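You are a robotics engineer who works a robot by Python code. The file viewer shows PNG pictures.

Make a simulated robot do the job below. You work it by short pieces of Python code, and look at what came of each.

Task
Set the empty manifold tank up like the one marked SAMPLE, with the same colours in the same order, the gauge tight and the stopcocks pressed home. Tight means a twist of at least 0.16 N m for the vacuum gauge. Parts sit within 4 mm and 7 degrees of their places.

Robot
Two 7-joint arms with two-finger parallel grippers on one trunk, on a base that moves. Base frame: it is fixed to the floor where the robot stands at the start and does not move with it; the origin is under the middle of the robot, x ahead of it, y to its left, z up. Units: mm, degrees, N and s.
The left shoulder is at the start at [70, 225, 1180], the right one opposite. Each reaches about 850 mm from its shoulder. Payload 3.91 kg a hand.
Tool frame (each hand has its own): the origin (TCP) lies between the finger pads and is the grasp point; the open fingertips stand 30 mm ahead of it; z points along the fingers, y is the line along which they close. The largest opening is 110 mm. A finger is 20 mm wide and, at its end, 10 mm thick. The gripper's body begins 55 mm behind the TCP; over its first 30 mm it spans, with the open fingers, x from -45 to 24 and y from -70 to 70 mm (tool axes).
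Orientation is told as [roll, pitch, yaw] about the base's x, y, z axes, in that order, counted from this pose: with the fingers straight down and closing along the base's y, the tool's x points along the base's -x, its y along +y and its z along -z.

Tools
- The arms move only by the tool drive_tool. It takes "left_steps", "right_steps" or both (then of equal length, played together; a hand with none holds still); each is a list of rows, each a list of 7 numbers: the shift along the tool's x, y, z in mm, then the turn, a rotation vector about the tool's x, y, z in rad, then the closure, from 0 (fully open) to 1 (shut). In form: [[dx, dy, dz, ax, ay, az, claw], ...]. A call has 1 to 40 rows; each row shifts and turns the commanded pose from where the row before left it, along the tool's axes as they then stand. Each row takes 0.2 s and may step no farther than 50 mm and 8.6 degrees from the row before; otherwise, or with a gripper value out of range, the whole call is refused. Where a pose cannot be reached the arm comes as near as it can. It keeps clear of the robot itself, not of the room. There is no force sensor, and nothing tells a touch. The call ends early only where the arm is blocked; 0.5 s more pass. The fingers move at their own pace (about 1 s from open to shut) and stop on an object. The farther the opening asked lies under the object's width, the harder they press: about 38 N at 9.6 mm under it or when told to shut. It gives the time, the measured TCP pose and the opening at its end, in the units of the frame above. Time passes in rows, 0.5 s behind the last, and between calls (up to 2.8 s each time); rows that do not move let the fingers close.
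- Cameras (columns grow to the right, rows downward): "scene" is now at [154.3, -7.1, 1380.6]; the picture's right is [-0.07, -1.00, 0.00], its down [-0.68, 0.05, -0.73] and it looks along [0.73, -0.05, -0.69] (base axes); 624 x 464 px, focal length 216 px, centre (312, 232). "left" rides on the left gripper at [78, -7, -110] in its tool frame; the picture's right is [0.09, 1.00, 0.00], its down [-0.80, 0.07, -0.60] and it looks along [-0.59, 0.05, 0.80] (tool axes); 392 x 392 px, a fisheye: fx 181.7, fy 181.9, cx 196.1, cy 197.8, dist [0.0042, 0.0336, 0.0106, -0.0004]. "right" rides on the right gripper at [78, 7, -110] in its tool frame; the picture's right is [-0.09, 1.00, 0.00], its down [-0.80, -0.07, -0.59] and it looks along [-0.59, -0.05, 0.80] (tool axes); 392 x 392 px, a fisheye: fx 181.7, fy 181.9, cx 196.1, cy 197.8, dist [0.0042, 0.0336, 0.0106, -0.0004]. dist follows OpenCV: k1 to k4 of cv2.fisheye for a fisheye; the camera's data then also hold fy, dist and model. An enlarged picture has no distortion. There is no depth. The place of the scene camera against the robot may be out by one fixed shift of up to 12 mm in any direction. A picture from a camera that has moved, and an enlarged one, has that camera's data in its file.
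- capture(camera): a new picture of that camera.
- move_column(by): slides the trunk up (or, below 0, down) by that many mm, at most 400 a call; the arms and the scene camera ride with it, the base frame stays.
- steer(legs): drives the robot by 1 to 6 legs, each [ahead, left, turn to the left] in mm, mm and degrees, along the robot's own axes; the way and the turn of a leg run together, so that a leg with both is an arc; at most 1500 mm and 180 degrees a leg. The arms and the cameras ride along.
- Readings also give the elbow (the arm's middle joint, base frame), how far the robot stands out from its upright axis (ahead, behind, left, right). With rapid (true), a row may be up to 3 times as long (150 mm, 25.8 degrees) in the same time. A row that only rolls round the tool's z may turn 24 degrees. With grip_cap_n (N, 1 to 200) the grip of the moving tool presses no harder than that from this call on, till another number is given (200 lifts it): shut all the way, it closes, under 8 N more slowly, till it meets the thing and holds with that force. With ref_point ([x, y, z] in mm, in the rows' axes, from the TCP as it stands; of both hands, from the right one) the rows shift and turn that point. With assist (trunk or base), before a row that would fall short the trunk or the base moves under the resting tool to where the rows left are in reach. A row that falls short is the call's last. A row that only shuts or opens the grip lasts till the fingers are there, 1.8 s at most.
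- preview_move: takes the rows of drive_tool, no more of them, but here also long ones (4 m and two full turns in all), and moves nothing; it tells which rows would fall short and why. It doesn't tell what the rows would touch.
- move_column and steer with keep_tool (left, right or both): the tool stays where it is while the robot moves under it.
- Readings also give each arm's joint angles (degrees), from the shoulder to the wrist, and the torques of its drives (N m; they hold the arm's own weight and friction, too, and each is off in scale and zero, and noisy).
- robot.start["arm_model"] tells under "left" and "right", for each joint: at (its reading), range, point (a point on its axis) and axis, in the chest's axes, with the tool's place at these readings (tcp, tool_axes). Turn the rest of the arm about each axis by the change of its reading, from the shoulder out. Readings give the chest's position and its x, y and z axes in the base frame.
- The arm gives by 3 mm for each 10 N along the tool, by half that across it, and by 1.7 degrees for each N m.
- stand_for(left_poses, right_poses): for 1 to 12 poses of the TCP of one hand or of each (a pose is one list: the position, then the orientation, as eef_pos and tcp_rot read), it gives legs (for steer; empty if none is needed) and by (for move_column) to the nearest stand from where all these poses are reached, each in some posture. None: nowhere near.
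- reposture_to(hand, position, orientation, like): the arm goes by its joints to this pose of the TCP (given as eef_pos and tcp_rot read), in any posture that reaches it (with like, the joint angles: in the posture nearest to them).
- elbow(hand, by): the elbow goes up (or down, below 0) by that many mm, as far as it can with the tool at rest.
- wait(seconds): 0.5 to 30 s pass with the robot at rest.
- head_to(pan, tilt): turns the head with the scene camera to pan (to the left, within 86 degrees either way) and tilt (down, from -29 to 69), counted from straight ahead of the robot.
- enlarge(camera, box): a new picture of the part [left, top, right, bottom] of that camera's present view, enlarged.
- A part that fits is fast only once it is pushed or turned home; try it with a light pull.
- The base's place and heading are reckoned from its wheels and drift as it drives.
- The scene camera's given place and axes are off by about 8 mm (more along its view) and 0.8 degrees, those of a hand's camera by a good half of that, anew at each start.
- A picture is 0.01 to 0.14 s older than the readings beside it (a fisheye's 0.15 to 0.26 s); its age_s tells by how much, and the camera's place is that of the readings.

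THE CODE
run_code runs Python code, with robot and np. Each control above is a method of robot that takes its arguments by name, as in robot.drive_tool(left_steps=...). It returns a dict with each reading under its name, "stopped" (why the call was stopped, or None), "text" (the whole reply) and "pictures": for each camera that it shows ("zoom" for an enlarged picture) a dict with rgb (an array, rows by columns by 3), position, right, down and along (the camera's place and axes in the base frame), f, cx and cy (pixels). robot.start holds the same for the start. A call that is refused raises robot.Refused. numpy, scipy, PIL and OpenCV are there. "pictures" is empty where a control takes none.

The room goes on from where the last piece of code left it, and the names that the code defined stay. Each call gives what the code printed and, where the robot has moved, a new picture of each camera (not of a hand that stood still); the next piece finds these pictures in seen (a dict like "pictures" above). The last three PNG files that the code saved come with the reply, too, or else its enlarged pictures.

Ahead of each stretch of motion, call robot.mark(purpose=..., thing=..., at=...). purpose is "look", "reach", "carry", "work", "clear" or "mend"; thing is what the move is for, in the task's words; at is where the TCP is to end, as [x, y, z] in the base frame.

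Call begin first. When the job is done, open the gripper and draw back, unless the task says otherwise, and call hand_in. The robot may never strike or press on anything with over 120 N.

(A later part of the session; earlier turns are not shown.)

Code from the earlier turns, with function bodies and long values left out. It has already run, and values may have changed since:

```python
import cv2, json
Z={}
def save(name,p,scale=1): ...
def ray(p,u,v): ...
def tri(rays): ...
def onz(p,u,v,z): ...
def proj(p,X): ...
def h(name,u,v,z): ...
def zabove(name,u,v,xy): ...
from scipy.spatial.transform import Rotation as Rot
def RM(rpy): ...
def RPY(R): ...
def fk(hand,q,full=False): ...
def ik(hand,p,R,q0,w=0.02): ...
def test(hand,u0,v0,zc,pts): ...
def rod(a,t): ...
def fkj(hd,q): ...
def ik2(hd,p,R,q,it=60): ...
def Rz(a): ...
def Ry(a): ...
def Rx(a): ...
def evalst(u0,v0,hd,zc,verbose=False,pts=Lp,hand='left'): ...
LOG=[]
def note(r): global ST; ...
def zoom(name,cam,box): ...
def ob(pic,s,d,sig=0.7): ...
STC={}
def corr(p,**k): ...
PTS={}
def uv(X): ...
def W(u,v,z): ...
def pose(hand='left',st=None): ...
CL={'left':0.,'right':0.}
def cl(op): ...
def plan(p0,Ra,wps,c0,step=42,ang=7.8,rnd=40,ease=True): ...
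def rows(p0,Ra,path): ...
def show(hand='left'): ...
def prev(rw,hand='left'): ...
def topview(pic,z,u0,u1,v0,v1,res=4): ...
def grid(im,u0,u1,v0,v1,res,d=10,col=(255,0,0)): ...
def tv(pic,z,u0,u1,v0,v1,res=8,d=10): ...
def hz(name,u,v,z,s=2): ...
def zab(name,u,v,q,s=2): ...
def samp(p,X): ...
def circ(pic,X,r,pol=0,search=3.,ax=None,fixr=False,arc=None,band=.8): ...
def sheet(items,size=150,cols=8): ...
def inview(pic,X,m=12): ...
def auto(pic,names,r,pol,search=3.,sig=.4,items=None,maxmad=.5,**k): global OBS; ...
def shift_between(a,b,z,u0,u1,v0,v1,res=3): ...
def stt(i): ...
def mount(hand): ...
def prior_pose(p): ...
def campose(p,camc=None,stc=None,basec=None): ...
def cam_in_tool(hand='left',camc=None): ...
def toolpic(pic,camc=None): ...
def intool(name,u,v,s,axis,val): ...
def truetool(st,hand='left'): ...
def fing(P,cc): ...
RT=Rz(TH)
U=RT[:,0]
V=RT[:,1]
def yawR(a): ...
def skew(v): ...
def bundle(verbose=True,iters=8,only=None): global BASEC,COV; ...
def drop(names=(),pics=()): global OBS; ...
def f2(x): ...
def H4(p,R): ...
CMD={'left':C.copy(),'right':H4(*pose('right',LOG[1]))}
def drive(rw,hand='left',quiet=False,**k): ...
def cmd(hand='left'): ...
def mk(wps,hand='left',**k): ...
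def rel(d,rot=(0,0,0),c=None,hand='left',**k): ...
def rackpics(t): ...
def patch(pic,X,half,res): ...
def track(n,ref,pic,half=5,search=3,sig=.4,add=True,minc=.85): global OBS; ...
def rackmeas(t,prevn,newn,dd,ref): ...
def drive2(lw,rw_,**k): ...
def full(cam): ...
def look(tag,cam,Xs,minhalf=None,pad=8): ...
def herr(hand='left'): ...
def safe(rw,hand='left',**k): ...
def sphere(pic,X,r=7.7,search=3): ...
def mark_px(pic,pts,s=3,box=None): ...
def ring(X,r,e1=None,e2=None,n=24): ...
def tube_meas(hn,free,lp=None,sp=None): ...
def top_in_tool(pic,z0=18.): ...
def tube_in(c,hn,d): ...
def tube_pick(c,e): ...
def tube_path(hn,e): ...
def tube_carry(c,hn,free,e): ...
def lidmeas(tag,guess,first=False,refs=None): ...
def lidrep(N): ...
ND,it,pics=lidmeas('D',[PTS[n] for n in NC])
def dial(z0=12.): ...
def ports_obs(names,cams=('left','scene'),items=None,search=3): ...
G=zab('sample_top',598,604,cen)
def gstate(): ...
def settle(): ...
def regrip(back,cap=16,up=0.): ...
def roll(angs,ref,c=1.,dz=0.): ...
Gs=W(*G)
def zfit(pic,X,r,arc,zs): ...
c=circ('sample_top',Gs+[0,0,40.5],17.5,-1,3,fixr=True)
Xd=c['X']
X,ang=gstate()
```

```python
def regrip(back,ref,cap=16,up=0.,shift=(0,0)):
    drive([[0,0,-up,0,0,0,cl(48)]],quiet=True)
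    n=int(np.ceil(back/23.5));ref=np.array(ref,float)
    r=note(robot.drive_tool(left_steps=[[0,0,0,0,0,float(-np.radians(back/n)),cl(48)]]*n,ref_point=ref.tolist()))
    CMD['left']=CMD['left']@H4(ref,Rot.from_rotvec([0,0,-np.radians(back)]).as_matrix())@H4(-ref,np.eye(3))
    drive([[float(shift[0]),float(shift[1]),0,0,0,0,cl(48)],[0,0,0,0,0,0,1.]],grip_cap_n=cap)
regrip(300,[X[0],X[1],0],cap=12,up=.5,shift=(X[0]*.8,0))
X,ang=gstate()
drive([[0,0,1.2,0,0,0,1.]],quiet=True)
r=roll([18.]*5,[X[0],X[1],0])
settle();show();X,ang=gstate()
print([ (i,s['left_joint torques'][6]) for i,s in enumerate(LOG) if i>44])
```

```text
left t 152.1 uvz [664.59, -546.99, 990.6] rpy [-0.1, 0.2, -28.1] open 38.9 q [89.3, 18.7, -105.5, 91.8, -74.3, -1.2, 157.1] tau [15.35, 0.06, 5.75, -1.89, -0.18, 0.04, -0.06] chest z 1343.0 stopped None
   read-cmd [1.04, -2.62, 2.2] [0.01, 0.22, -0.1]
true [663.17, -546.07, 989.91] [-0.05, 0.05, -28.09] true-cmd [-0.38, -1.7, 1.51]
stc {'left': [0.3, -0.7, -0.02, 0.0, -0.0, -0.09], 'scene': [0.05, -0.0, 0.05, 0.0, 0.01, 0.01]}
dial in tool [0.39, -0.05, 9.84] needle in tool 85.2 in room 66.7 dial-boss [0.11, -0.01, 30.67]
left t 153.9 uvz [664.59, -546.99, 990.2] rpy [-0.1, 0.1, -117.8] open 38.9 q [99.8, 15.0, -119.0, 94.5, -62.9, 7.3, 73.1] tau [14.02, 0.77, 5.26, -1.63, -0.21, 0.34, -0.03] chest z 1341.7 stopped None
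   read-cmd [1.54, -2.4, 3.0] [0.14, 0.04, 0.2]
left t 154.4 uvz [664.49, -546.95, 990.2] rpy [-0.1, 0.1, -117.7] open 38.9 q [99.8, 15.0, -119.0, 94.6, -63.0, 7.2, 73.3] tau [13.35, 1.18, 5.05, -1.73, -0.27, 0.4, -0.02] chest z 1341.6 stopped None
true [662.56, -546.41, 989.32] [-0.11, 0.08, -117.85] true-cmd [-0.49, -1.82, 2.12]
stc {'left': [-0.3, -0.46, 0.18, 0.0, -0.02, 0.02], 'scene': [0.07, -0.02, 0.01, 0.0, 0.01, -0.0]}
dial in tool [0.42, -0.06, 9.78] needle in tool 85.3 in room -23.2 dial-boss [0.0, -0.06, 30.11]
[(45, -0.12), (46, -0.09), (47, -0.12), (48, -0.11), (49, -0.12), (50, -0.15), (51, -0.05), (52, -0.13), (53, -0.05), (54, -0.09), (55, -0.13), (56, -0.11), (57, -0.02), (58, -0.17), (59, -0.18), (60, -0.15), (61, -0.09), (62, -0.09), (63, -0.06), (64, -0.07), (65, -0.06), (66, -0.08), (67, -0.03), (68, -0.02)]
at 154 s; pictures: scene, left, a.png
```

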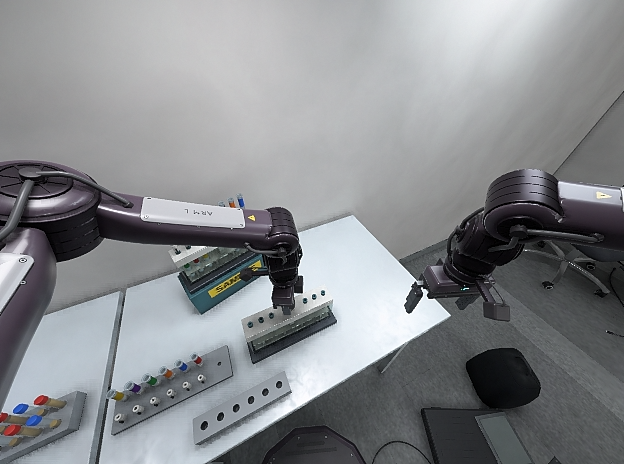

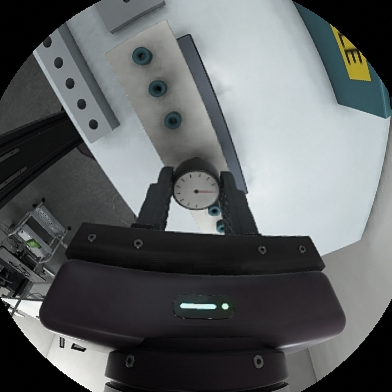

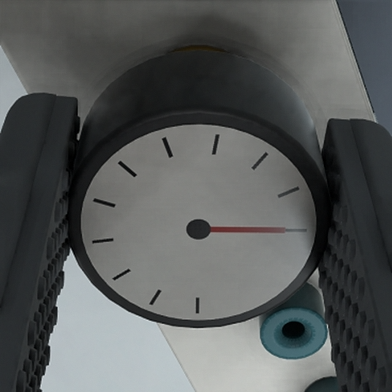

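```python
def twist():
    P,R=pose();return round(float(np.degrees(Rot.from_matrix(R@cmd()[1].T).as_rotvec()[2])),2)
r=roll([12,12,11],[X[0],X[1],0],dz=.1)
settle();show();X,ang=gstate();print(twist())
```

```text
left t 155.3 uvz [663.52, -545.37, 988.9] rpy [-0.1, 0.2, -152.5] open 38.9 q [103.1, 13.2, -123.4, 95.5, -58.7, 9.6, 40.8] tau [13.79, -0.01, 4.24, -1.32, -0.27, 0.6, -0.33] chest z 1341.6 stopped None
   read-cmd [0.67, -0.94, 1.8] [0.18, -0.13, 0.5]
left t 155.8 uvz [663.42, -545.33, 988.9] rpy [-0.1, 0.2, -152.5] open 38.9 q [103.1, 13.2, -123.4, 95.5, -58.8, 9.6, 40.8] tau [13.42, 0.51, 4.48, -1.44, -0.39, 0.54, -0.27] chest z 1341.6 stopped None
true [662.37, -546.29, 989.49] [-0.08, 0.03, -152.61] true-cmd [-0.48, -1.86, 2.39]
stc {'left': [-0.42, 0.24, -0.05, -0.03, 0.03, -0.01], 'scene': [0.05, -0.05, 0.07, 0.01, -0.0, -0.02]}
dial in tool [0.43, -0.06, 9.77] needle in tool 85.3 in room -57.9 dial-boss [0.01, -0.08, 30.33]
0.5
at 156 s; pictures: scene, left, a.png
```

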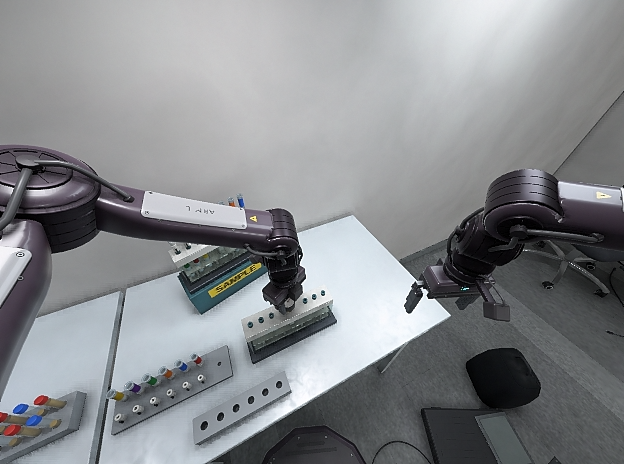

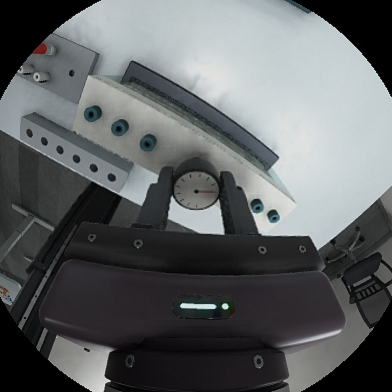

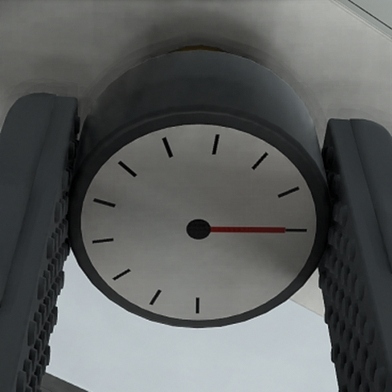

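```python
r=roll([3,3],[X[0],X[1],0])
settle();show();X,ang=gstate();print(twist())
```

```text
left t 156.5 uvz [663.89, -544.98, 988.9] rpy [0.2, 0.2, -158.5] open 39.1 q [104.9, 12.6, -125.3, 96.2, -56.7, 10.7, 36.0] tau [13.67, 1.34, 4.05, -1.52, -0.55, 0.5, -0.33] chest z 1339.2 stopped None
   read-cmd [1.06, -0.59, 1.8] [-0.11, -0.26, 0.5]
left t 157.0 uvz [663.89, -544.98, 988.9] rpy [0.2, 0.2, -158.5] open 39.2 q [104.9, 12.6, -125.3, 96.2, -56.7, 10.7, 35.9] tau [13.52, 0.96, 3.73, -1.81, -0.67, 0.54, -0.32] chest z 1339.2 stopped None
skip l72_pD4 D4 (np.float64(7.0), np.float64(0.3))
true [662.66, -545.88, 989.35] [0.12, 0.13, -158.64] true-cmd [-0.16, -1.49, 2.25]
stc {'left': [0.7, -0.13, -0.17, -0.02, 0.06, 0.05], 'scene': [0.02, -0.06, 0.01, 0.01, -0.01, -0.02]}
dial in tool [-0.04, 0.02, 9.67] needle in tool 83.5 in room -62.2 dial-boss [-0.03, -0.03, 30.27]
0.5
at 157 s; pictures: scene, left, a.png
```

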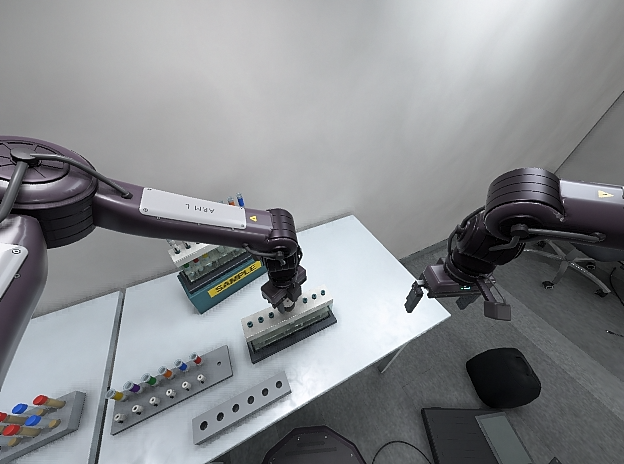

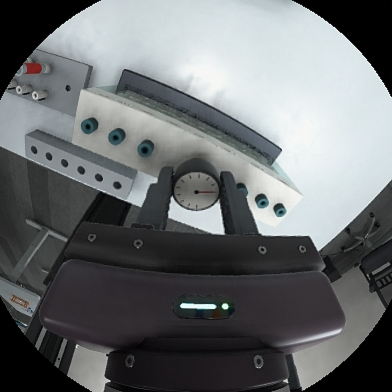

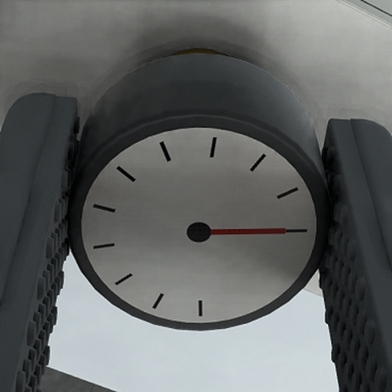

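```python
drive([[0,0,0,0,0,0,1.]],grip_cap_n=18,quiet=True)
r=roll([4,3,3],[X[0],X[1],0])
settle();show();X,ang=gstate();print(twist())
```

```text
left t 158.4 uvz [663.39, -545.42, 988.8] rpy [0.0, 0.1, -168.0] open 38.8 q [105.7, 11.9, -126.5, 96.2, -55.5, 11.7, 27.1] tau [13.76, 0.56, 3.96, -1.5, -0.34, 0.46, -0.43] chest z 1339.2 stopped None
   read-cmd [0.55, -1.02, 1.7] [0.02, -0.1, 1.0]
left t 158.9 uvz [663.33, -545.29, 988.8] rpy [0.0, 0.1, -168.1] open 38.9 q [105.7, 11.9, -126.5, 96.2, -55.4, 11.7, 26.9] tau [13.62, 1.25, 3.81, -2.18, -0.44, 0.47, -0.42] chest z 1339.2 stopped None
true [662.05, -546.01, 989.22] [0.01, -0.02, -168.21] true-cmd [-0.78, -1.61, 2.12]
stc {'left': [0.14, 0.24, -0.3, -0.02, 0.02, 0.07], 'scene': [0.06, -0.02, 0.09, 0.01, -0.0, -0.02]}
dial in tool [0.56, -0.05, 9.71] needle in tool 81.0 in room -69.2 dial-boss [-0.11, 0.05, 30.14]
0.9
at 159 s; pictures: scene, left, a.png
```

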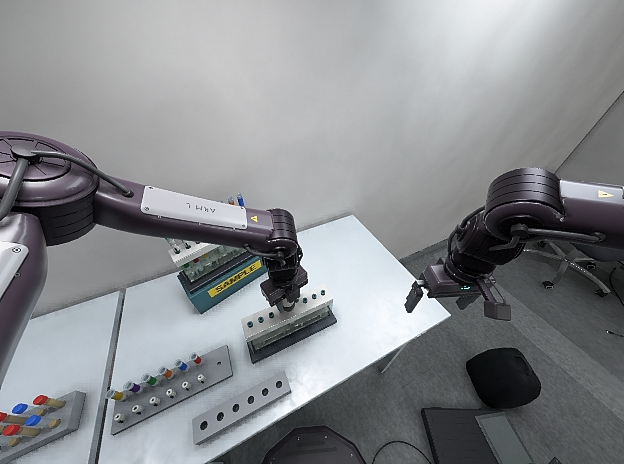

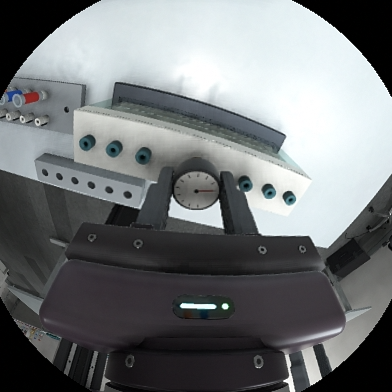

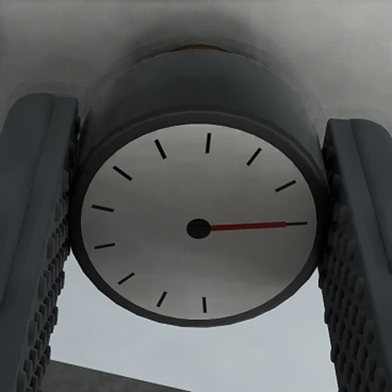

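```python
# the sample's seated heights
for j,(u_,v_) in enumerate([(751,562),(438,664)]):
    Xp=W(*hz('sample_top',u_,v_,1045.6));print('front edges r6.8',[(round(z-1045.6,1),s) for z,s in zfit('sample_top',Xp,6.85,np.arange(-45,16,5.),np.arange(1042,1088,.1))])
robot.mark(purpose='clear',thing='vacuum gauge',at=W(662,-546,1030).tolist())
drive([[0,0,-.8,0,0,0,cl(50)]],quiet=True,grip_cap_n=200)
S6=uv(PTS['S6']);q=uv(cmd()[0]);e=np.array([-.8,-1.8,2.]);RF=yawR(-180.35)
robot.mark(purpose='reach',thing='stopcock',at=W(S6[0],S6[1],851).tolist())
rw=mk([(W(q[0],q[1],1028),None,None),(W(645,-400,1005),RF,cl(36)),(W(S6[0],S6[1],925),RF,cl(28)),(W(*(np.r_[S6[:2],876]-e)),RF,cl(28))],step=40,rnd=22)
for pp_,Q,c_ in plan(*cmd(),[(W(q[0],q[1],1028),None,None),(W(645,-400,1005),RF,cl(36)),(W(S6[0],S6[1],925),RF,cl(28)),(W(*(np.r_[S6[:2],876]-e)),RF,cl(28))],0,step=40,rnd=22):print(uv(pp_),end=' ')
r=safe(rw);settle()
a=look('s','left',[PTS['S6'],PTS['S5']],pad=16);save('a',Z[a],2)
```

```text
front edges r6.8 [(np.float64(-0.2), 206), (np.float64(26.2), 75), (np.float64(36.2), 97)]
front edges r6.8 [(np.float64(-0.3), 171), (np.float64(10.0), 43), (np.float64(25.1), 47), (np.float64(26.0), 46), (np.float64(36.0), 85)]
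[ 662.8 -544.4 1005. ] [ 661.4 -532.8 1025.5] [ 657.3 -499.9 1020.9] [ 653.2 -466.4 1015.6] [ 649.1 -432.9 1010.2] [ 645.2 -400.1 1002.8] [ 642.4 -370.3  987. ] [ 639.8 -341.1  969.3] [ 637.2 -312.   951.6] [ 634.6 -283.   933.8] [ 633.5 -267.7  908. ] [ 633.9 -266.6  884.3] [ 634.  -266.2  874. ] left t 163.5 uvz [634.23, -267.89, 876.6] rpy [0.2, -0.2, 180.0] open 28.8 q [82.1, 65.9, -124.3, 114.8, -52.1, -19.1, -24.7] tau [8.85, 1.33, 4.12, 0.65, -0.26, 0.1, -0.06] chest z 1339.6 stopped None
   read-cmd [0.19, -1.68, 2.6] [-0.2, 0.2, 0.35]
at 164 s; pictures: scene, left, a.png
```

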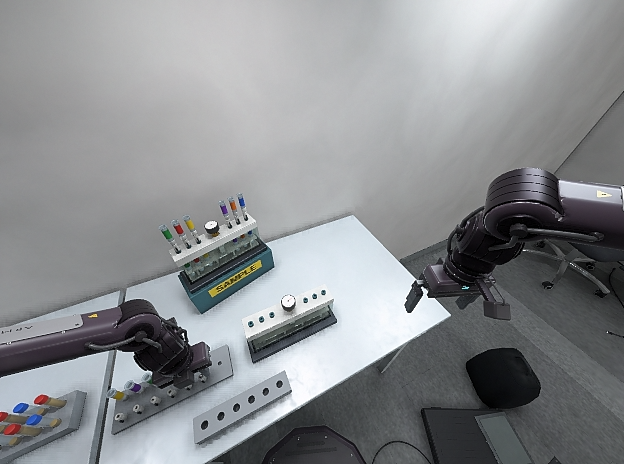

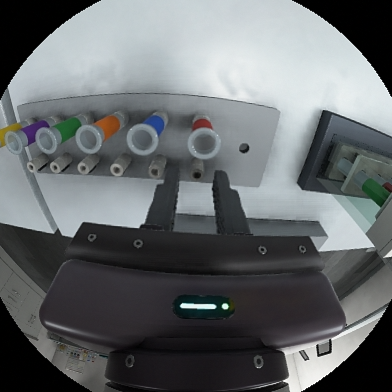

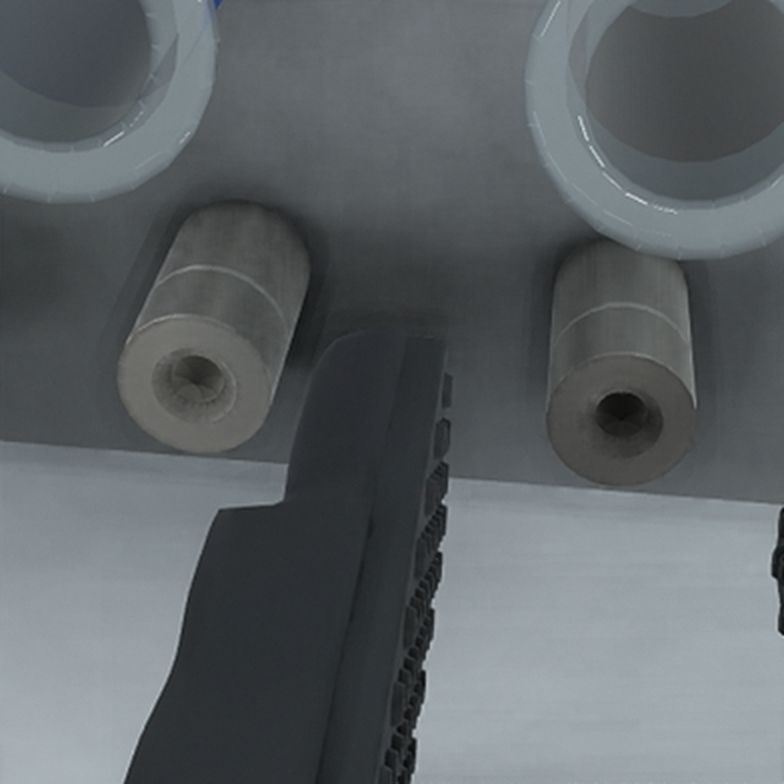

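```python
CN=['cY','cP','cG','cO','cB','cR'];CF=['F'+n[1] for n in CN]
for a_,b_ in zip(CN,CF):PTS[b_]=PTS[a_].copy()
it=[]
a2=look('s2','left',[PTS['S4'],PTS['S3']],pad=14);c1=look('c1','left',[PTS['cR'],PTS['cB']],pad=22);c2=look('c2','left',[PTS['cO'],PTS['cG']],pad=20)
auto(a,['S5','S6'],6.75,0,2,items=it,sig=.5,band=.6,fixr=True);auto(a2,['S4','S3'],6.75,0,2,items=it,sig=.5,band=.6,fixr=True)
for pic,ns in ((c1,['FR','FB']),(c2,['FO','FG']),('l43_c',['FR','FB']),('s39_tray',CF),('s1_tray',CF),('l3_tray',CF[:3])):auto(pic,ns,10.8,0,2,items=it,sig=.6,band=.8)
save('a',sheet(it,150,8));save('b',Z[c1],3)
for n in CN:print(n,f2(uv(PTS[n])))
```

```text
skip l78_c1 FR (np.float64(10.29), np.float64(0.68))
skip l78_c2 FG (np.float64(10.52), np.float64(0.54))
skip l43_c FR (np.float64(10.37), np.float64(0.53))
cY [677.83, -78.26, 879.25]
cP [677.73, -116.31, 879.14]
cG [677.54, -154.25, 879.11]
cO [677.45, -192.17, 879.13]
cB [677.54, -230.24, 879.27]
cR [677.46, -268.3, 879.45]
at 164 s; pictures: a.png, b.png
```

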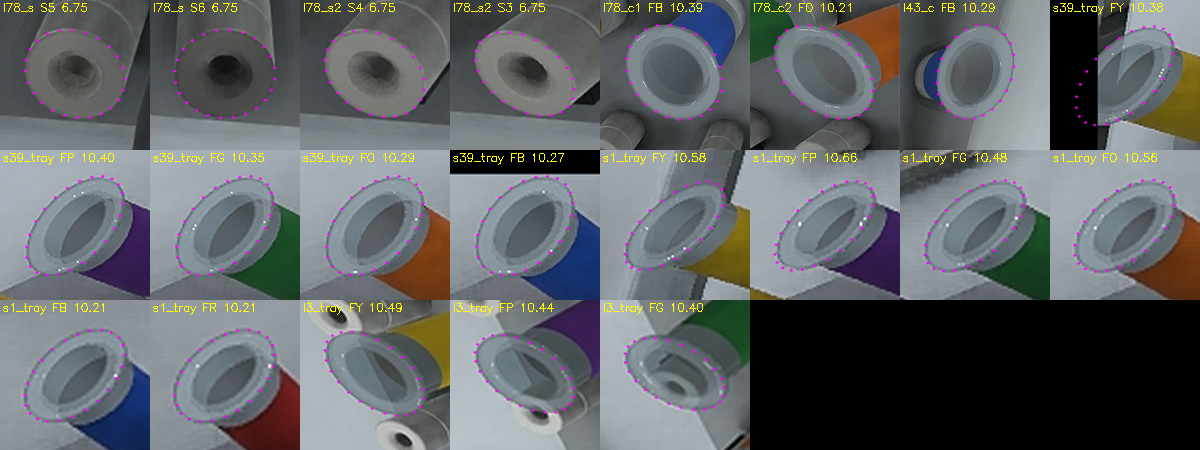

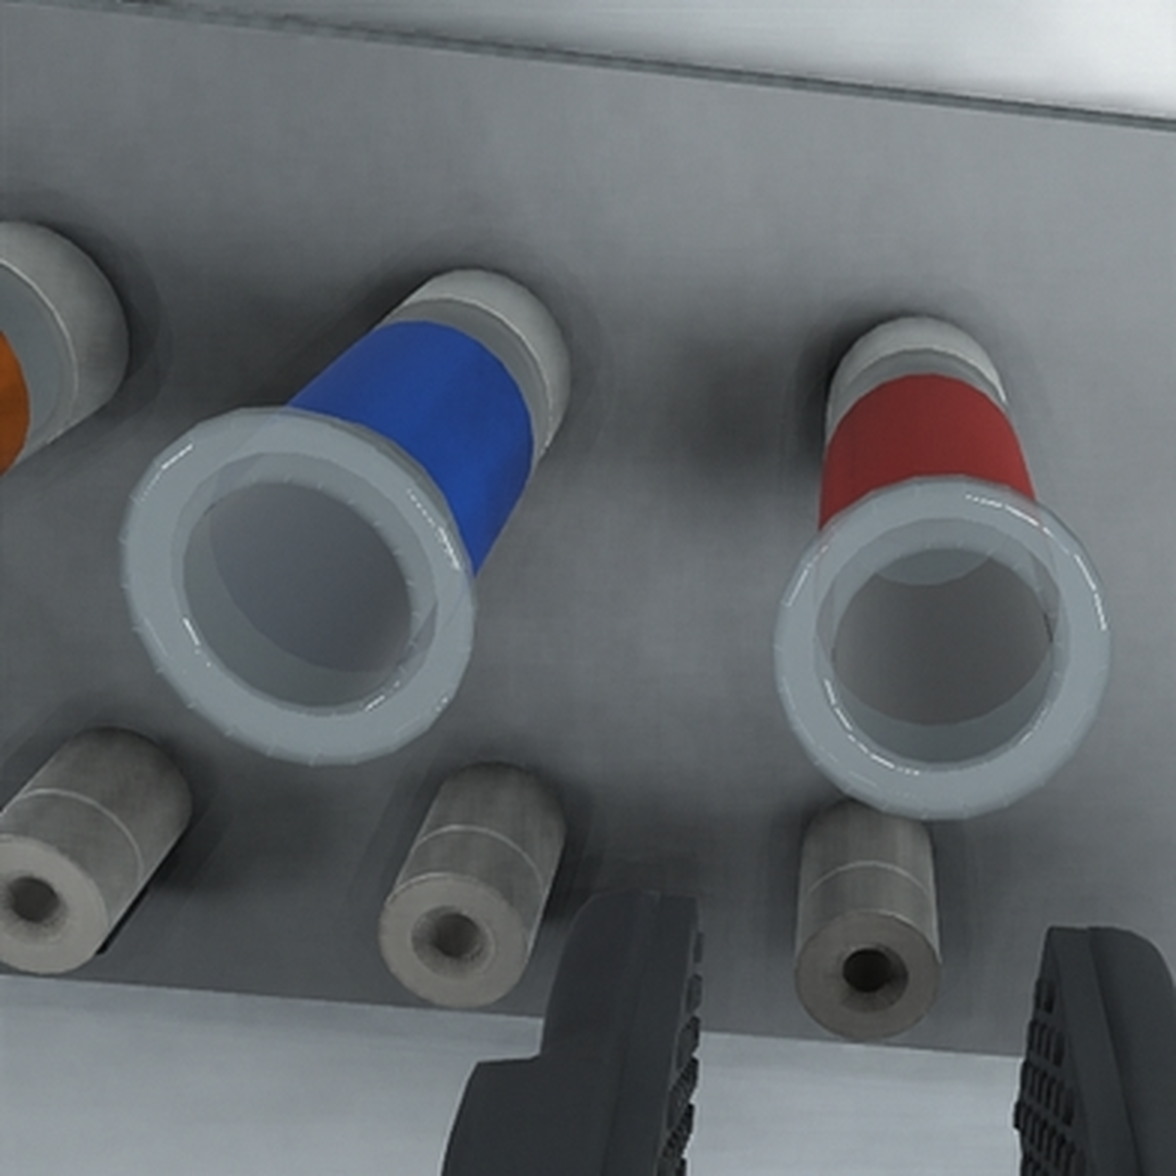

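```python
drop(names=CF);bundle();e=herr();S6=uv(PTS['S6'])
r=drive(mk([(W(*(np.r_[S6[:2],866]-e)),None,cl(26)),(W(*(np.r_[S6[:2],851]-e)),None,cl(23))],step=10,rnd=4)+[[0,0,0,0,0,0,cl(23)],[0,0,0,0,0,0,1.]])
k=len(LOG)-1;zoom('l%d_in'%k,'left',[163,148,229,214]);save('a',Z['l%d_in'%k],3)
```

```text
('scene', [-7.26, 7.32, 6.63, -0.27, -0.08, -0.15]) ('left', [-0.21, -2.43, 1.04, 0.38, -0.01, -0.14]) ('right', [6.87, -0.57, -9.54, -0.06, -0.02, 0.1])
l78_s 2 rms 0.08 worst S5 [-0.   0.1] stc [-0.35, 0.07, 0.09, -0.0, -0.01, 0.0]
l78_s2 2 rms 0.05 worst S4 [-0.  -0.1] stc [-0.35, 0.07, 0.09, -0.0, -0.01, 0.0]
true [633.16, -267.68, 876.19] [0.15, -0.23, 179.91] true-cmd [-0.88, -1.47, 2.19]
left t 165.8 uvz [633.8, -268.15, 850.7] rpy [0.1, -0.3, -179.9] open 12.4 q [78.3, 63.1, -124.8, 110.8, -48.1, -19.5, -26.1] tau [9.09, 2.45, 3.7, 1.07, -0.12, 0.04, -0.07] chest z 1339.6 stopped None
   read-cmd [-0.32, -1.58, 1.89] [-0.1, 0.3, 0.45]
at 166 s; pictures: scene, left, a.png
```

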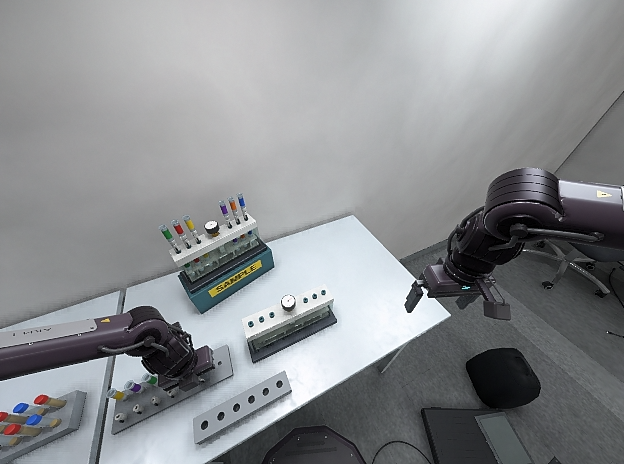

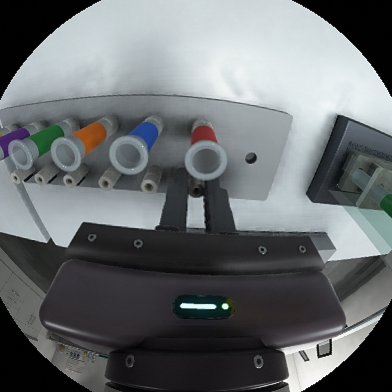

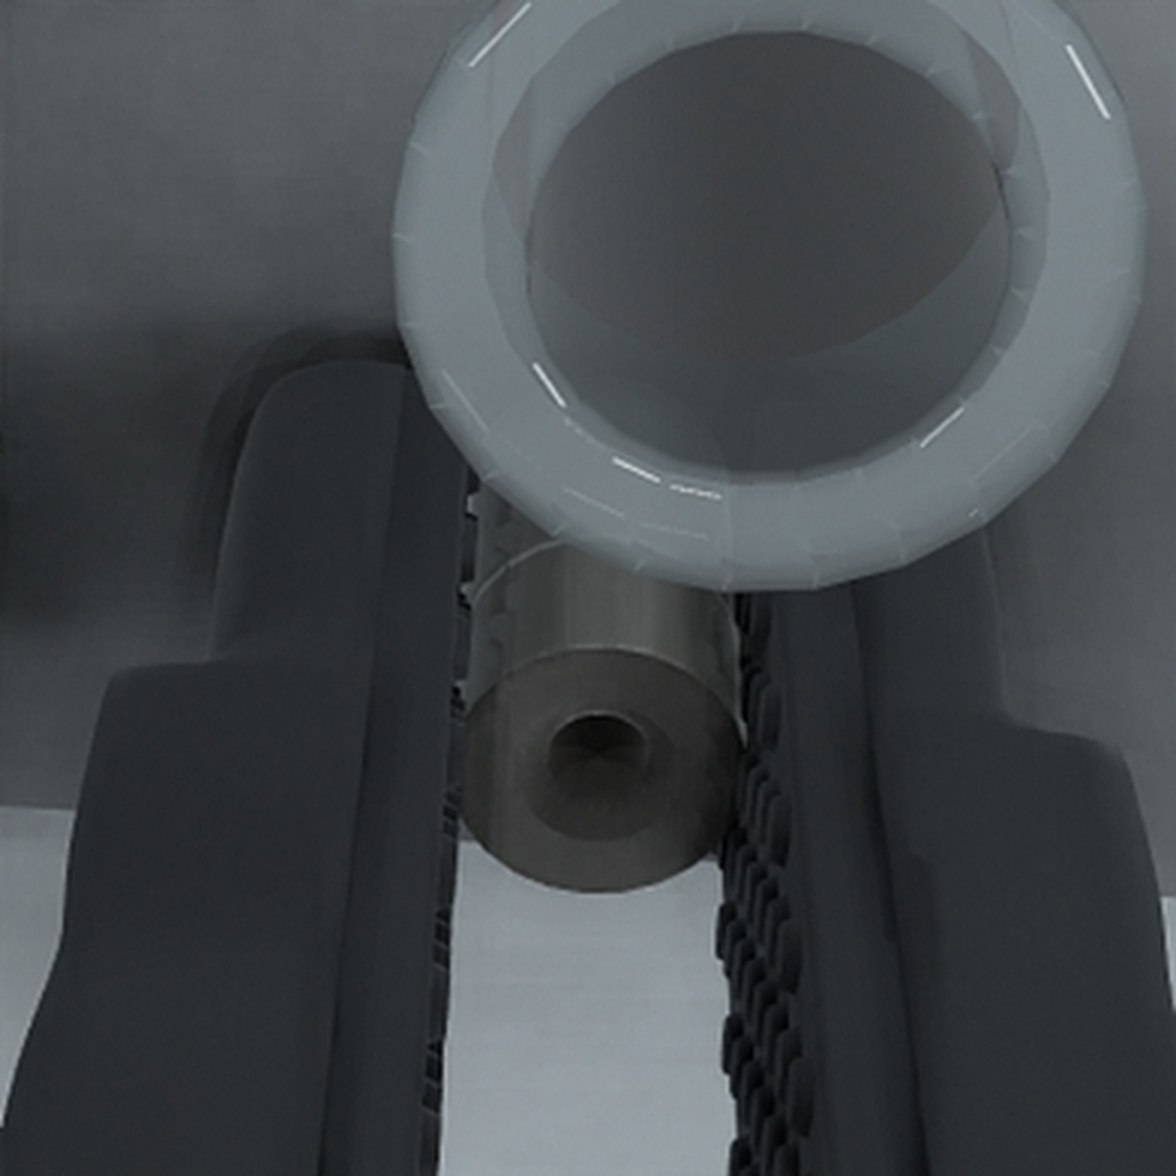

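```python
EX,EY,EZt=np.eye(3)
def tray_locate(ns):
    g=[n for n in ns if inview(full('left'),PTS[n],14)]
    if g:
        pic=look('tr','left',[PTS[n] for n in g],pad=12);auto(pic,g,6.75,0,2,sig=.6,band=.6,fixr=True,maxmad=.35)
    bundle(verbose=False,iters=4);return herr()
tray_locate(['S5','S4']);P,R=truetool(len(LOG)-1);SIN=R.T@(PTS['S6']-P);print('top in tool by map',f2(SIN))
c=circ(toolpic('l%d_in'%k),SIN,6.75,0,2,ax=(EX,EY),fixr=True);print('by picture',f2(c['X']),c['mad'])
def stop_path(dn,e,hov=999.):
    q=uv(cmd()[0]);t=np.r_[uv(PTS[dn])[:2],hov]-e
    top=1036 if t[1]<-500 else 1028
    return [(W(q[0],q[1],903),None,None),(W(640,min(q[1]-30,-335),1000),None,None),(W(t[0]-6,max(t[1]+25,-420) if t[1]<-450 else t[1]+25,top),None,None),(W(t[0],t[1],top-4 if t[1]>-500 else top),None,None),(W(*t),None,None)]
robot.mark(purpose='carry',thing='stopcock',at=(PTS['D1']+[0,0,37]).tolist())
r=safe(mk(stop_path('D1',np.array([-.3,-1.8,2.])),step=36,rnd=20));settle()
k=len(LOG)-1;zoom('l%d_in'%k,'left',[163,140,229,206]);save('a',Z['l%d_in'%k],3)
s=look('t','scene',[PTS['D1']+[0,0,15]],minhalf=35);save('b',Z[s],2)
r_=look('t','right',[PTS['D1']+[0,0,10]],minhalf=22);save('c',Z[r_],2)
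```

```text
skip l79_tr S4 (np.float64(6.75), np.float64(0.39))
true [632.75, -267.9, 850.18] [-0.0, -0.41, -179.95] true-cmd [-1.37, -1.33, 1.37]
top in tool by map [0.54, 0.15, 10.28]
by picture [0.65, -0.04, 10.28] 0.2759722364684305
left t 168.7 uvz [663.16, -434.67, 1000.4] rpy [0.1, -0.3, -180.0] open 12.4 q [98.0, 38.3, -114.7, 111.4, -69.3, -1.0, 3.7] tau [13.27, 0.15, 6.03, -1.67, -0.27, 0.1, -0.09] chest z 1342.6 stopped None
   read-cmd [-0.46, -2.54, 3.4] [-0.1, 0.3, 0.35]
at 169 s; pictures: scene, left, a.png, b.png, c.png
```

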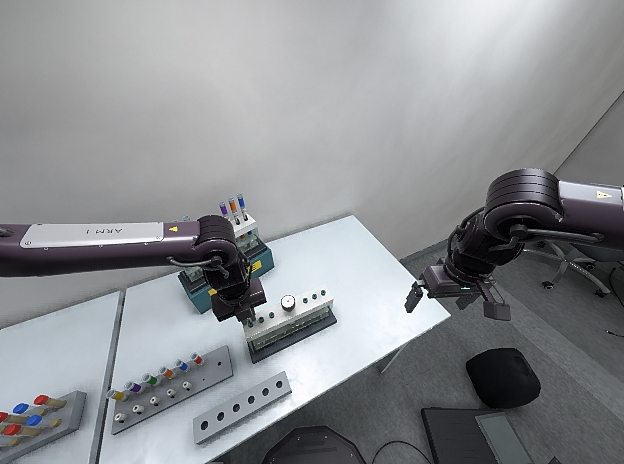

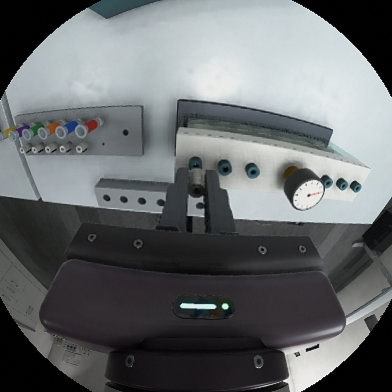

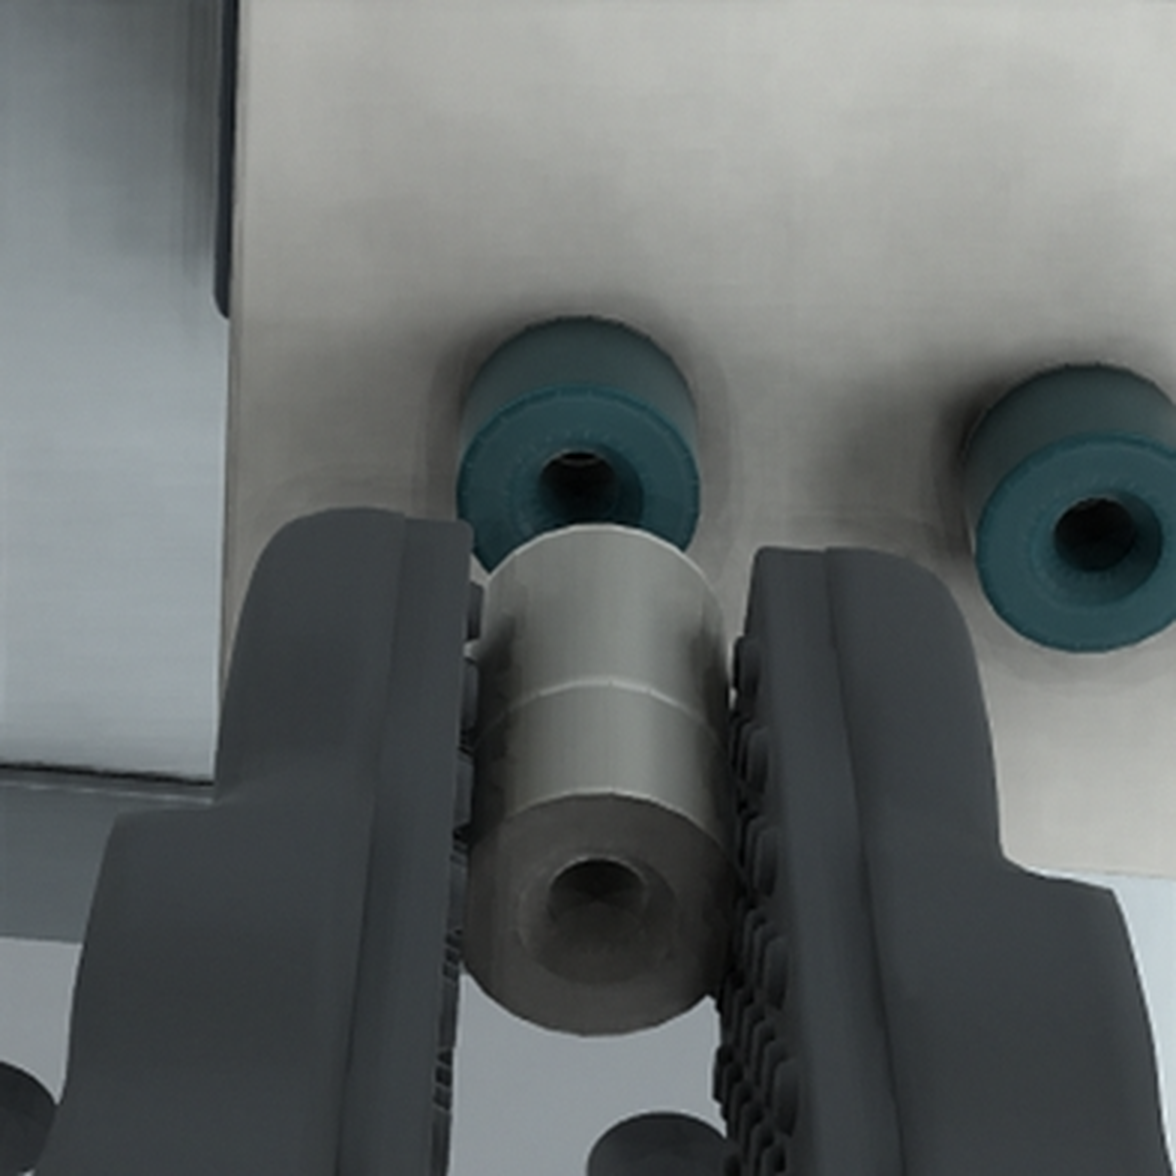

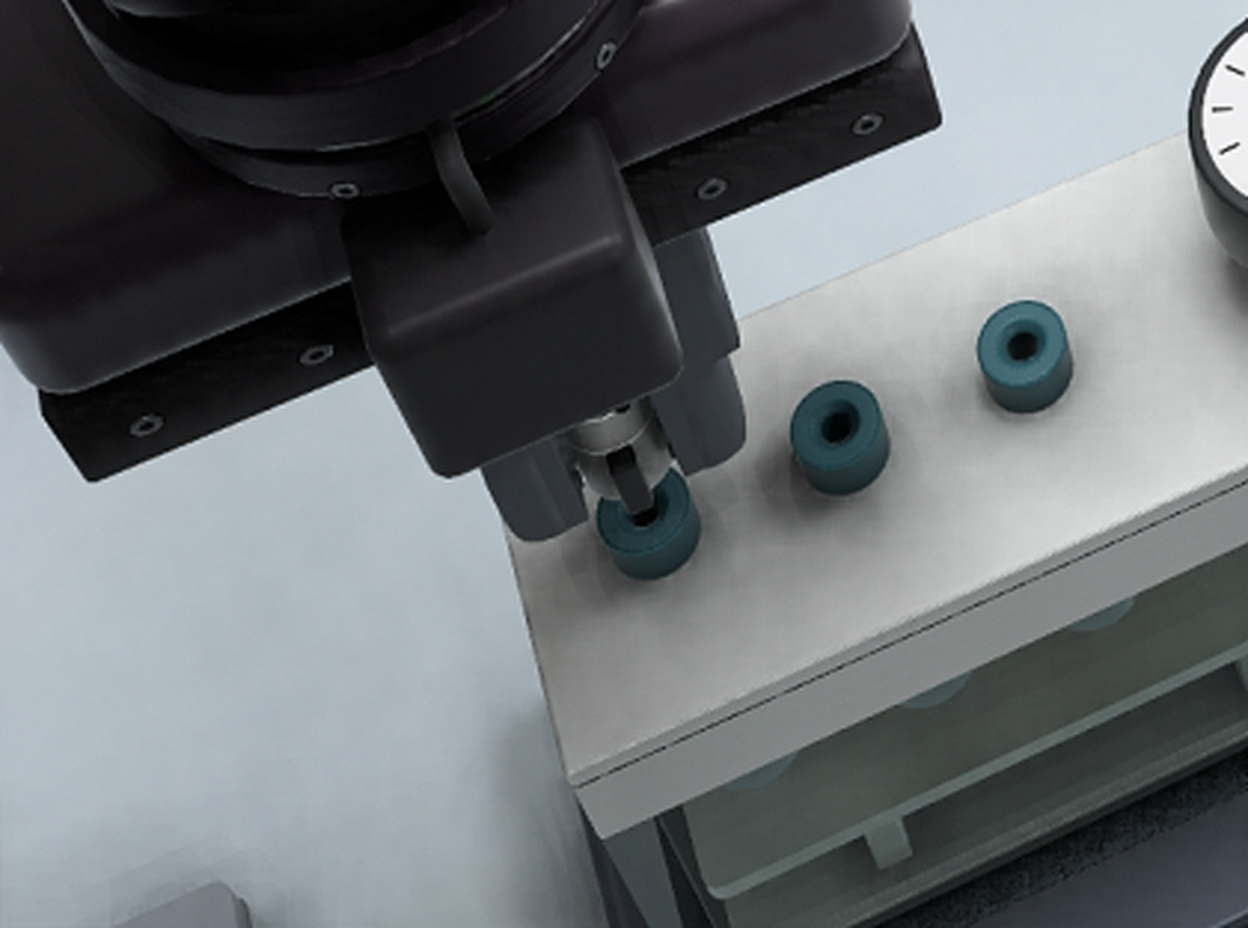

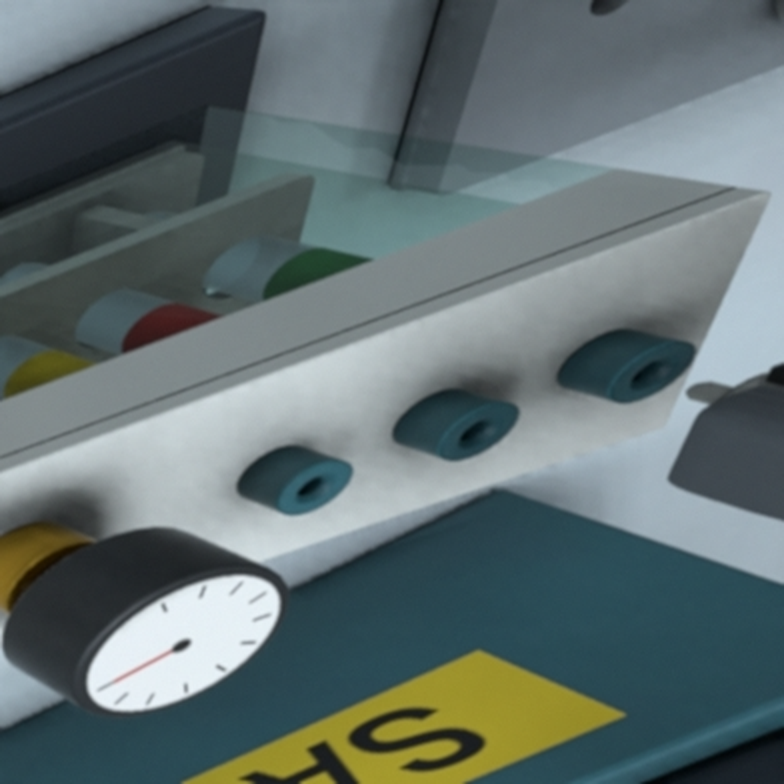

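```python
def stop_in_hand(pic,zt):
    p=toolpic(pic)
    t=circ(p,np.array([0,0,zt]),6.75,0,3,ax=(EX,EY),fixr=True,arc=np.r_[np.arange(-50,51,4.),np.arange(130,231,4.)],band=.5)
    b=circ(p,t['X']+[0,0,26.],6.75,0,1.2,ax=(EX,EY),fixr=True,arc=np.arange(-56,57,3.),band=.5)
    im=cv2.resize(np.ascontiguousarray(p['rgb']),None,fx=2,fy=2,interpolation=cv2.INTER_CUBIC)
    for X in ring(t['X'],6.75,EX,EY)+ring(b['X'],6.75,EX,EY):
        q=proj(p,X)*2-.5;cv2.circle(im,(int(q[0]*16),int(q[1]*16)),18,(255,0,255),-1,cv2.LINE_AA,4)
    return t['X'],b['X'],(round(t['mad'],2),round(b['mad'],2)),im
def lid_locate(free,cams=('left','scene'),dialpt=True):
    k=len(LOG)-1
    for cam in cams:
        for grp in (ND[:3],ND[3:]):
            g=[n for n in grp if n in free and inview(full(cam),PTS[n],14)]
            if g:auto(look('p'+g[0],cam,[PTS[n] for n in g],pad=12),g,7.,0,2.5,sig=.3 if cam!='right' else .5,band=.6,fixr=True,maxmad=.3)
        if inview(full(cam),PTS['GD'],25):auto(look('gd',cam,[PTS['GD']],pad=24),['GD'],17.5,-1,2.5,sig=.3 if cam!='right' else .5,maxmad=.3)
    bundle(verbose=False,iters=4);print('stc',{c:f2(STC.get((c,k),np.zeros(6))) for c in cams});return herr()
PTS['GD']=np.mean([PTS[n] for n in ND],0)+[0,0,32.4]
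lid_locate(['D2','D3','D5','D6'],('left','scene','right'))
T,B,mads,im=stop_in_hand('l%d_in'%k,SIN[2]);print(f2(T),f2(B),mads)
P,R=truetool(k);tip=B+(B-T)*9/26
print('bottom-port',f2(uv(P+R@B-PTS['D1'])),'tip-port',f2(uv(P+R@tip-PTS['D1'])))
c=circ('l%d_in'%k,PTS['D1'],7,0,1.5,fixr=True,arc=np.arange(-110,111,5.),band=.6);print('port one seen at',f2(uv(c['X']-PTS['D1'])))
save('a',im);save('b',mark_px(r_,ring(PTS['D1'],7)+[P+R@(B+[0,0,t]) for t in range(0,12,2)],6,(PTS['D1']+[0,0,5],600)))
```

```text
stc {'left': [0.44, -0.1, 0.13, 0.01, 0.03, -0.06], 'scene': [0.03, -0.03, 0.05, 0.01, -0.0, -0.02], 'right': [-0.2, -0.19, 0.4, 0.01, -0.04, -0.01]}
true [662.91, -435.01, 999.8] [-0.01, -0.33, 179.95] true-cmd [-0.71, -2.88, 2.8]
[0.63, -0.03, 10.28] [0.84, -0.05, 36.28] (np.float64(0.13), np.float64(0.11))
bottom-port [0.22, -1.05, 16.4] tip-port [0.24, -1.05, 7.39]
port one seen at [-0.02, 0.01, 0.0]
at 169 s; pictures: a.png, b.png
```

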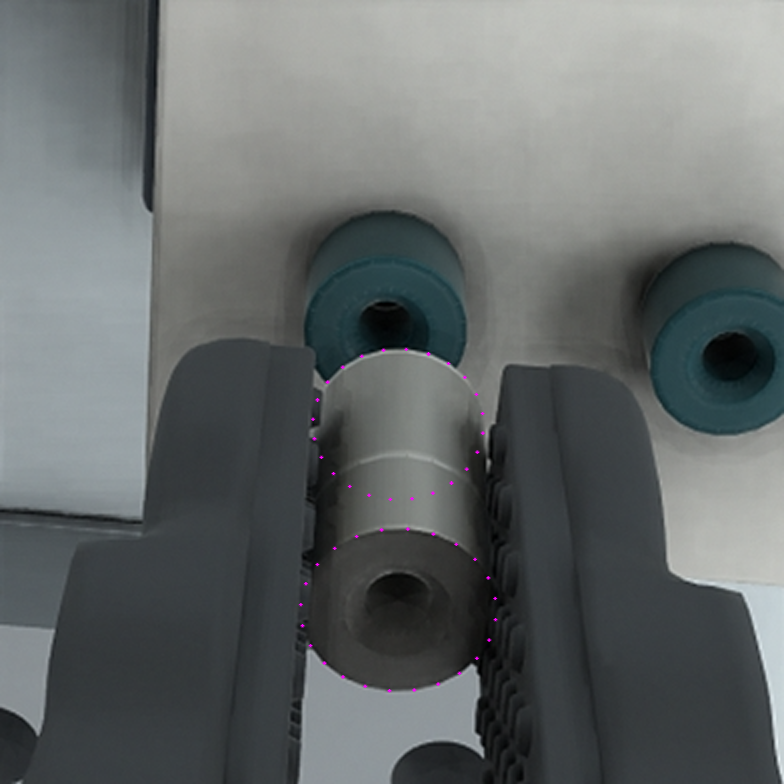

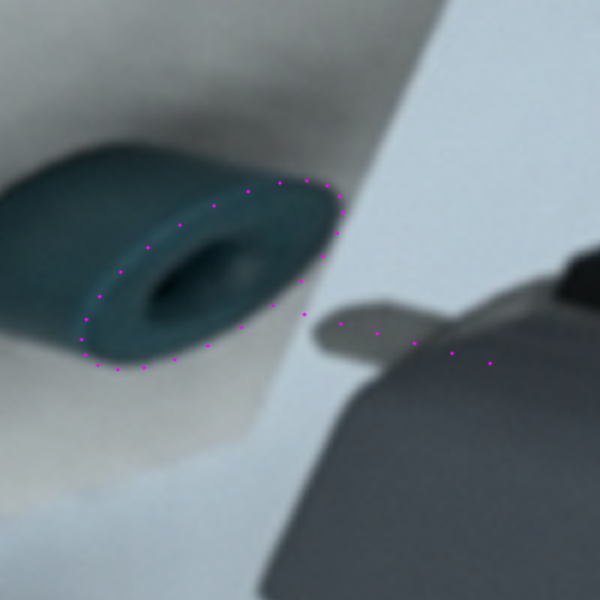

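```python
def stop_state(dn,free,zt):
    k=len(LOG)-1;nm='l%d_in'%k;zoom(nm,'left',[163,140,229,206])
    e=lid_locate(free);P,R=truetool(k);p=toolpic(nm)
    t=circ(p,np.array([T[0],T[1],zt]),6.75,0,4,ax=(EX,EY),fixr=True,arc=np.r_[np.arange(-50,51,4.),np.arange(130,231,4.)],band=.5)
    # keep x, read z: the top's height in the hand
    o=p['position'];d=t['X']-o;Xs=o+d*(T[0]-o[0])/d[0]
    print('top in tool',f2(t['X']),'if x held',f2(Xs),'top-port',f2(uv(P+R@Xs-PTS[dn])));save('a',Z[nm],2);return e,Xs
p,R_=cmd()
r=drive(mk([(p+W(-.2,1.05,-4),None,None),(p+W(-.2,1.05,-17.5),None,None)],step=4,rnd=1));settle()
e,Xs=stop_state('D1',['D2','D3','D5','D6'],SIN[2])
```

```text
left t 170.9 uvz [662.56, -434.0, 983.4] rpy [0.3, -0.2, -179.9] open 12.4 q [96.1, 38.2, -115.6, 110.3, -67.6, -2.9, 2.6] tau [11.28, 1.15, 3.62, -1.49, -0.81, 0.14, -0.14] chest z 1342.7 stopped None
   read-cmd [-0.85, -2.92, 3.9] [-0.3, 0.2, 0.45]
stc {'left': [0.07, -0.06, -0.21, -0.01, -0.0, -0.0], 'scene': [0.04, -0.03, 0.04, 0.01, -0.0, -0.02]}
true [662.45, -433.92, 983.31] [0.18, -0.3, -179.97] true-cmd [-0.97, -2.84, 3.81]
top in tool [0.62, -0.02, 10.28] if x held [0.63, -0.02, 10.27] top-port [-0.3, -0.03, 25.91]
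at 171 s; pictures: scene, left, a.png
```

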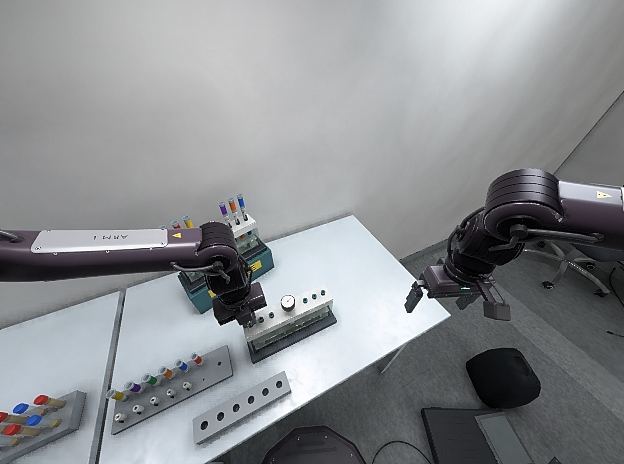

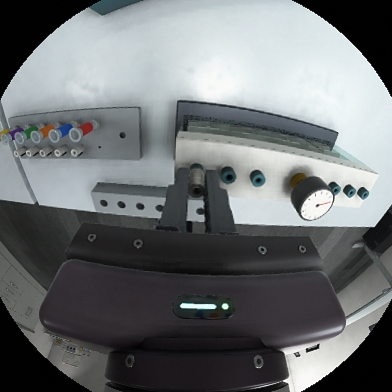

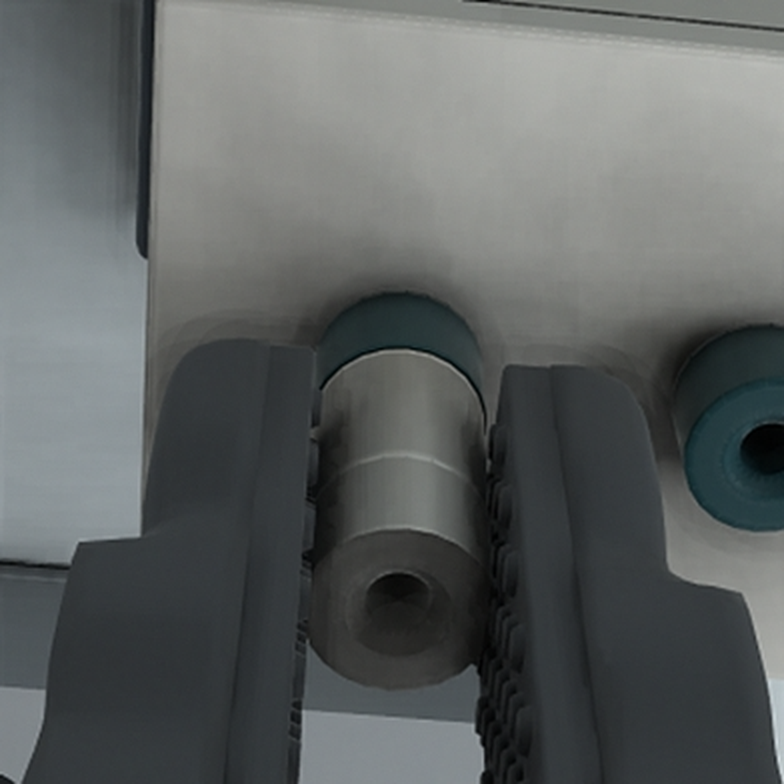

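```python
robot.mark(purpose='work',thing='stopcock',at=(PTS['D1']+[0,0,36]).tolist())
r=drive([[0,0,2.5,0,0,0,1.],[0,0,2.5,0,0,0,1.],[0,0,2.,0,0,0,1.]]);settle();show()
e,Xs=stop_state('D1',['D2','D3','D5','D6'],SIN[2])
```

```text
left t 172.2 uvz [662.56, -434.0, 983.4] rpy [0.3, -0.1, -179.9] open 12.4 q [95.8, 38.0, -115.5, 109.8, -67.5, -2.8, 2.3] tau [5.92, -0.48, 0.39, -1.96, -0.03, -0.15, -0.11] chest z 1340.7 stopped None
   read-cmd [-0.85, -2.92, 10.9] [-0.3, 0.1, 0.45]
left t 172.7 uvz [662.56, -434.0, 983.4] rpy [0.2, -0.2, -179.9] open 12.4 q [95.9, 38.0, -115.5, 109.8, -67.6, -2.8, 2.3] tau [6.74, -0.19, 0.09, -1.82, 0.02, -0.22, -0.09] chest z 1340.5 stopped None
stc {'left': [0.07, -0.07, -0.23, -0.0, 0.01, 0.01], 'scene': [0.01, -0.02, 0.02, 0.01, -0.0, -0.01]}
true [662.38, -433.94, 983.3] [0.16, -0.21, -179.99] true-cmd [-1.04, -2.86, 10.8]
top in tool [0.62, -0.03, 10.28] if x held [0.63, -0.03, 10.28] top-port [-0.34, -0.05, 25.89]
at 173 s; pictures: scene, a.png
```

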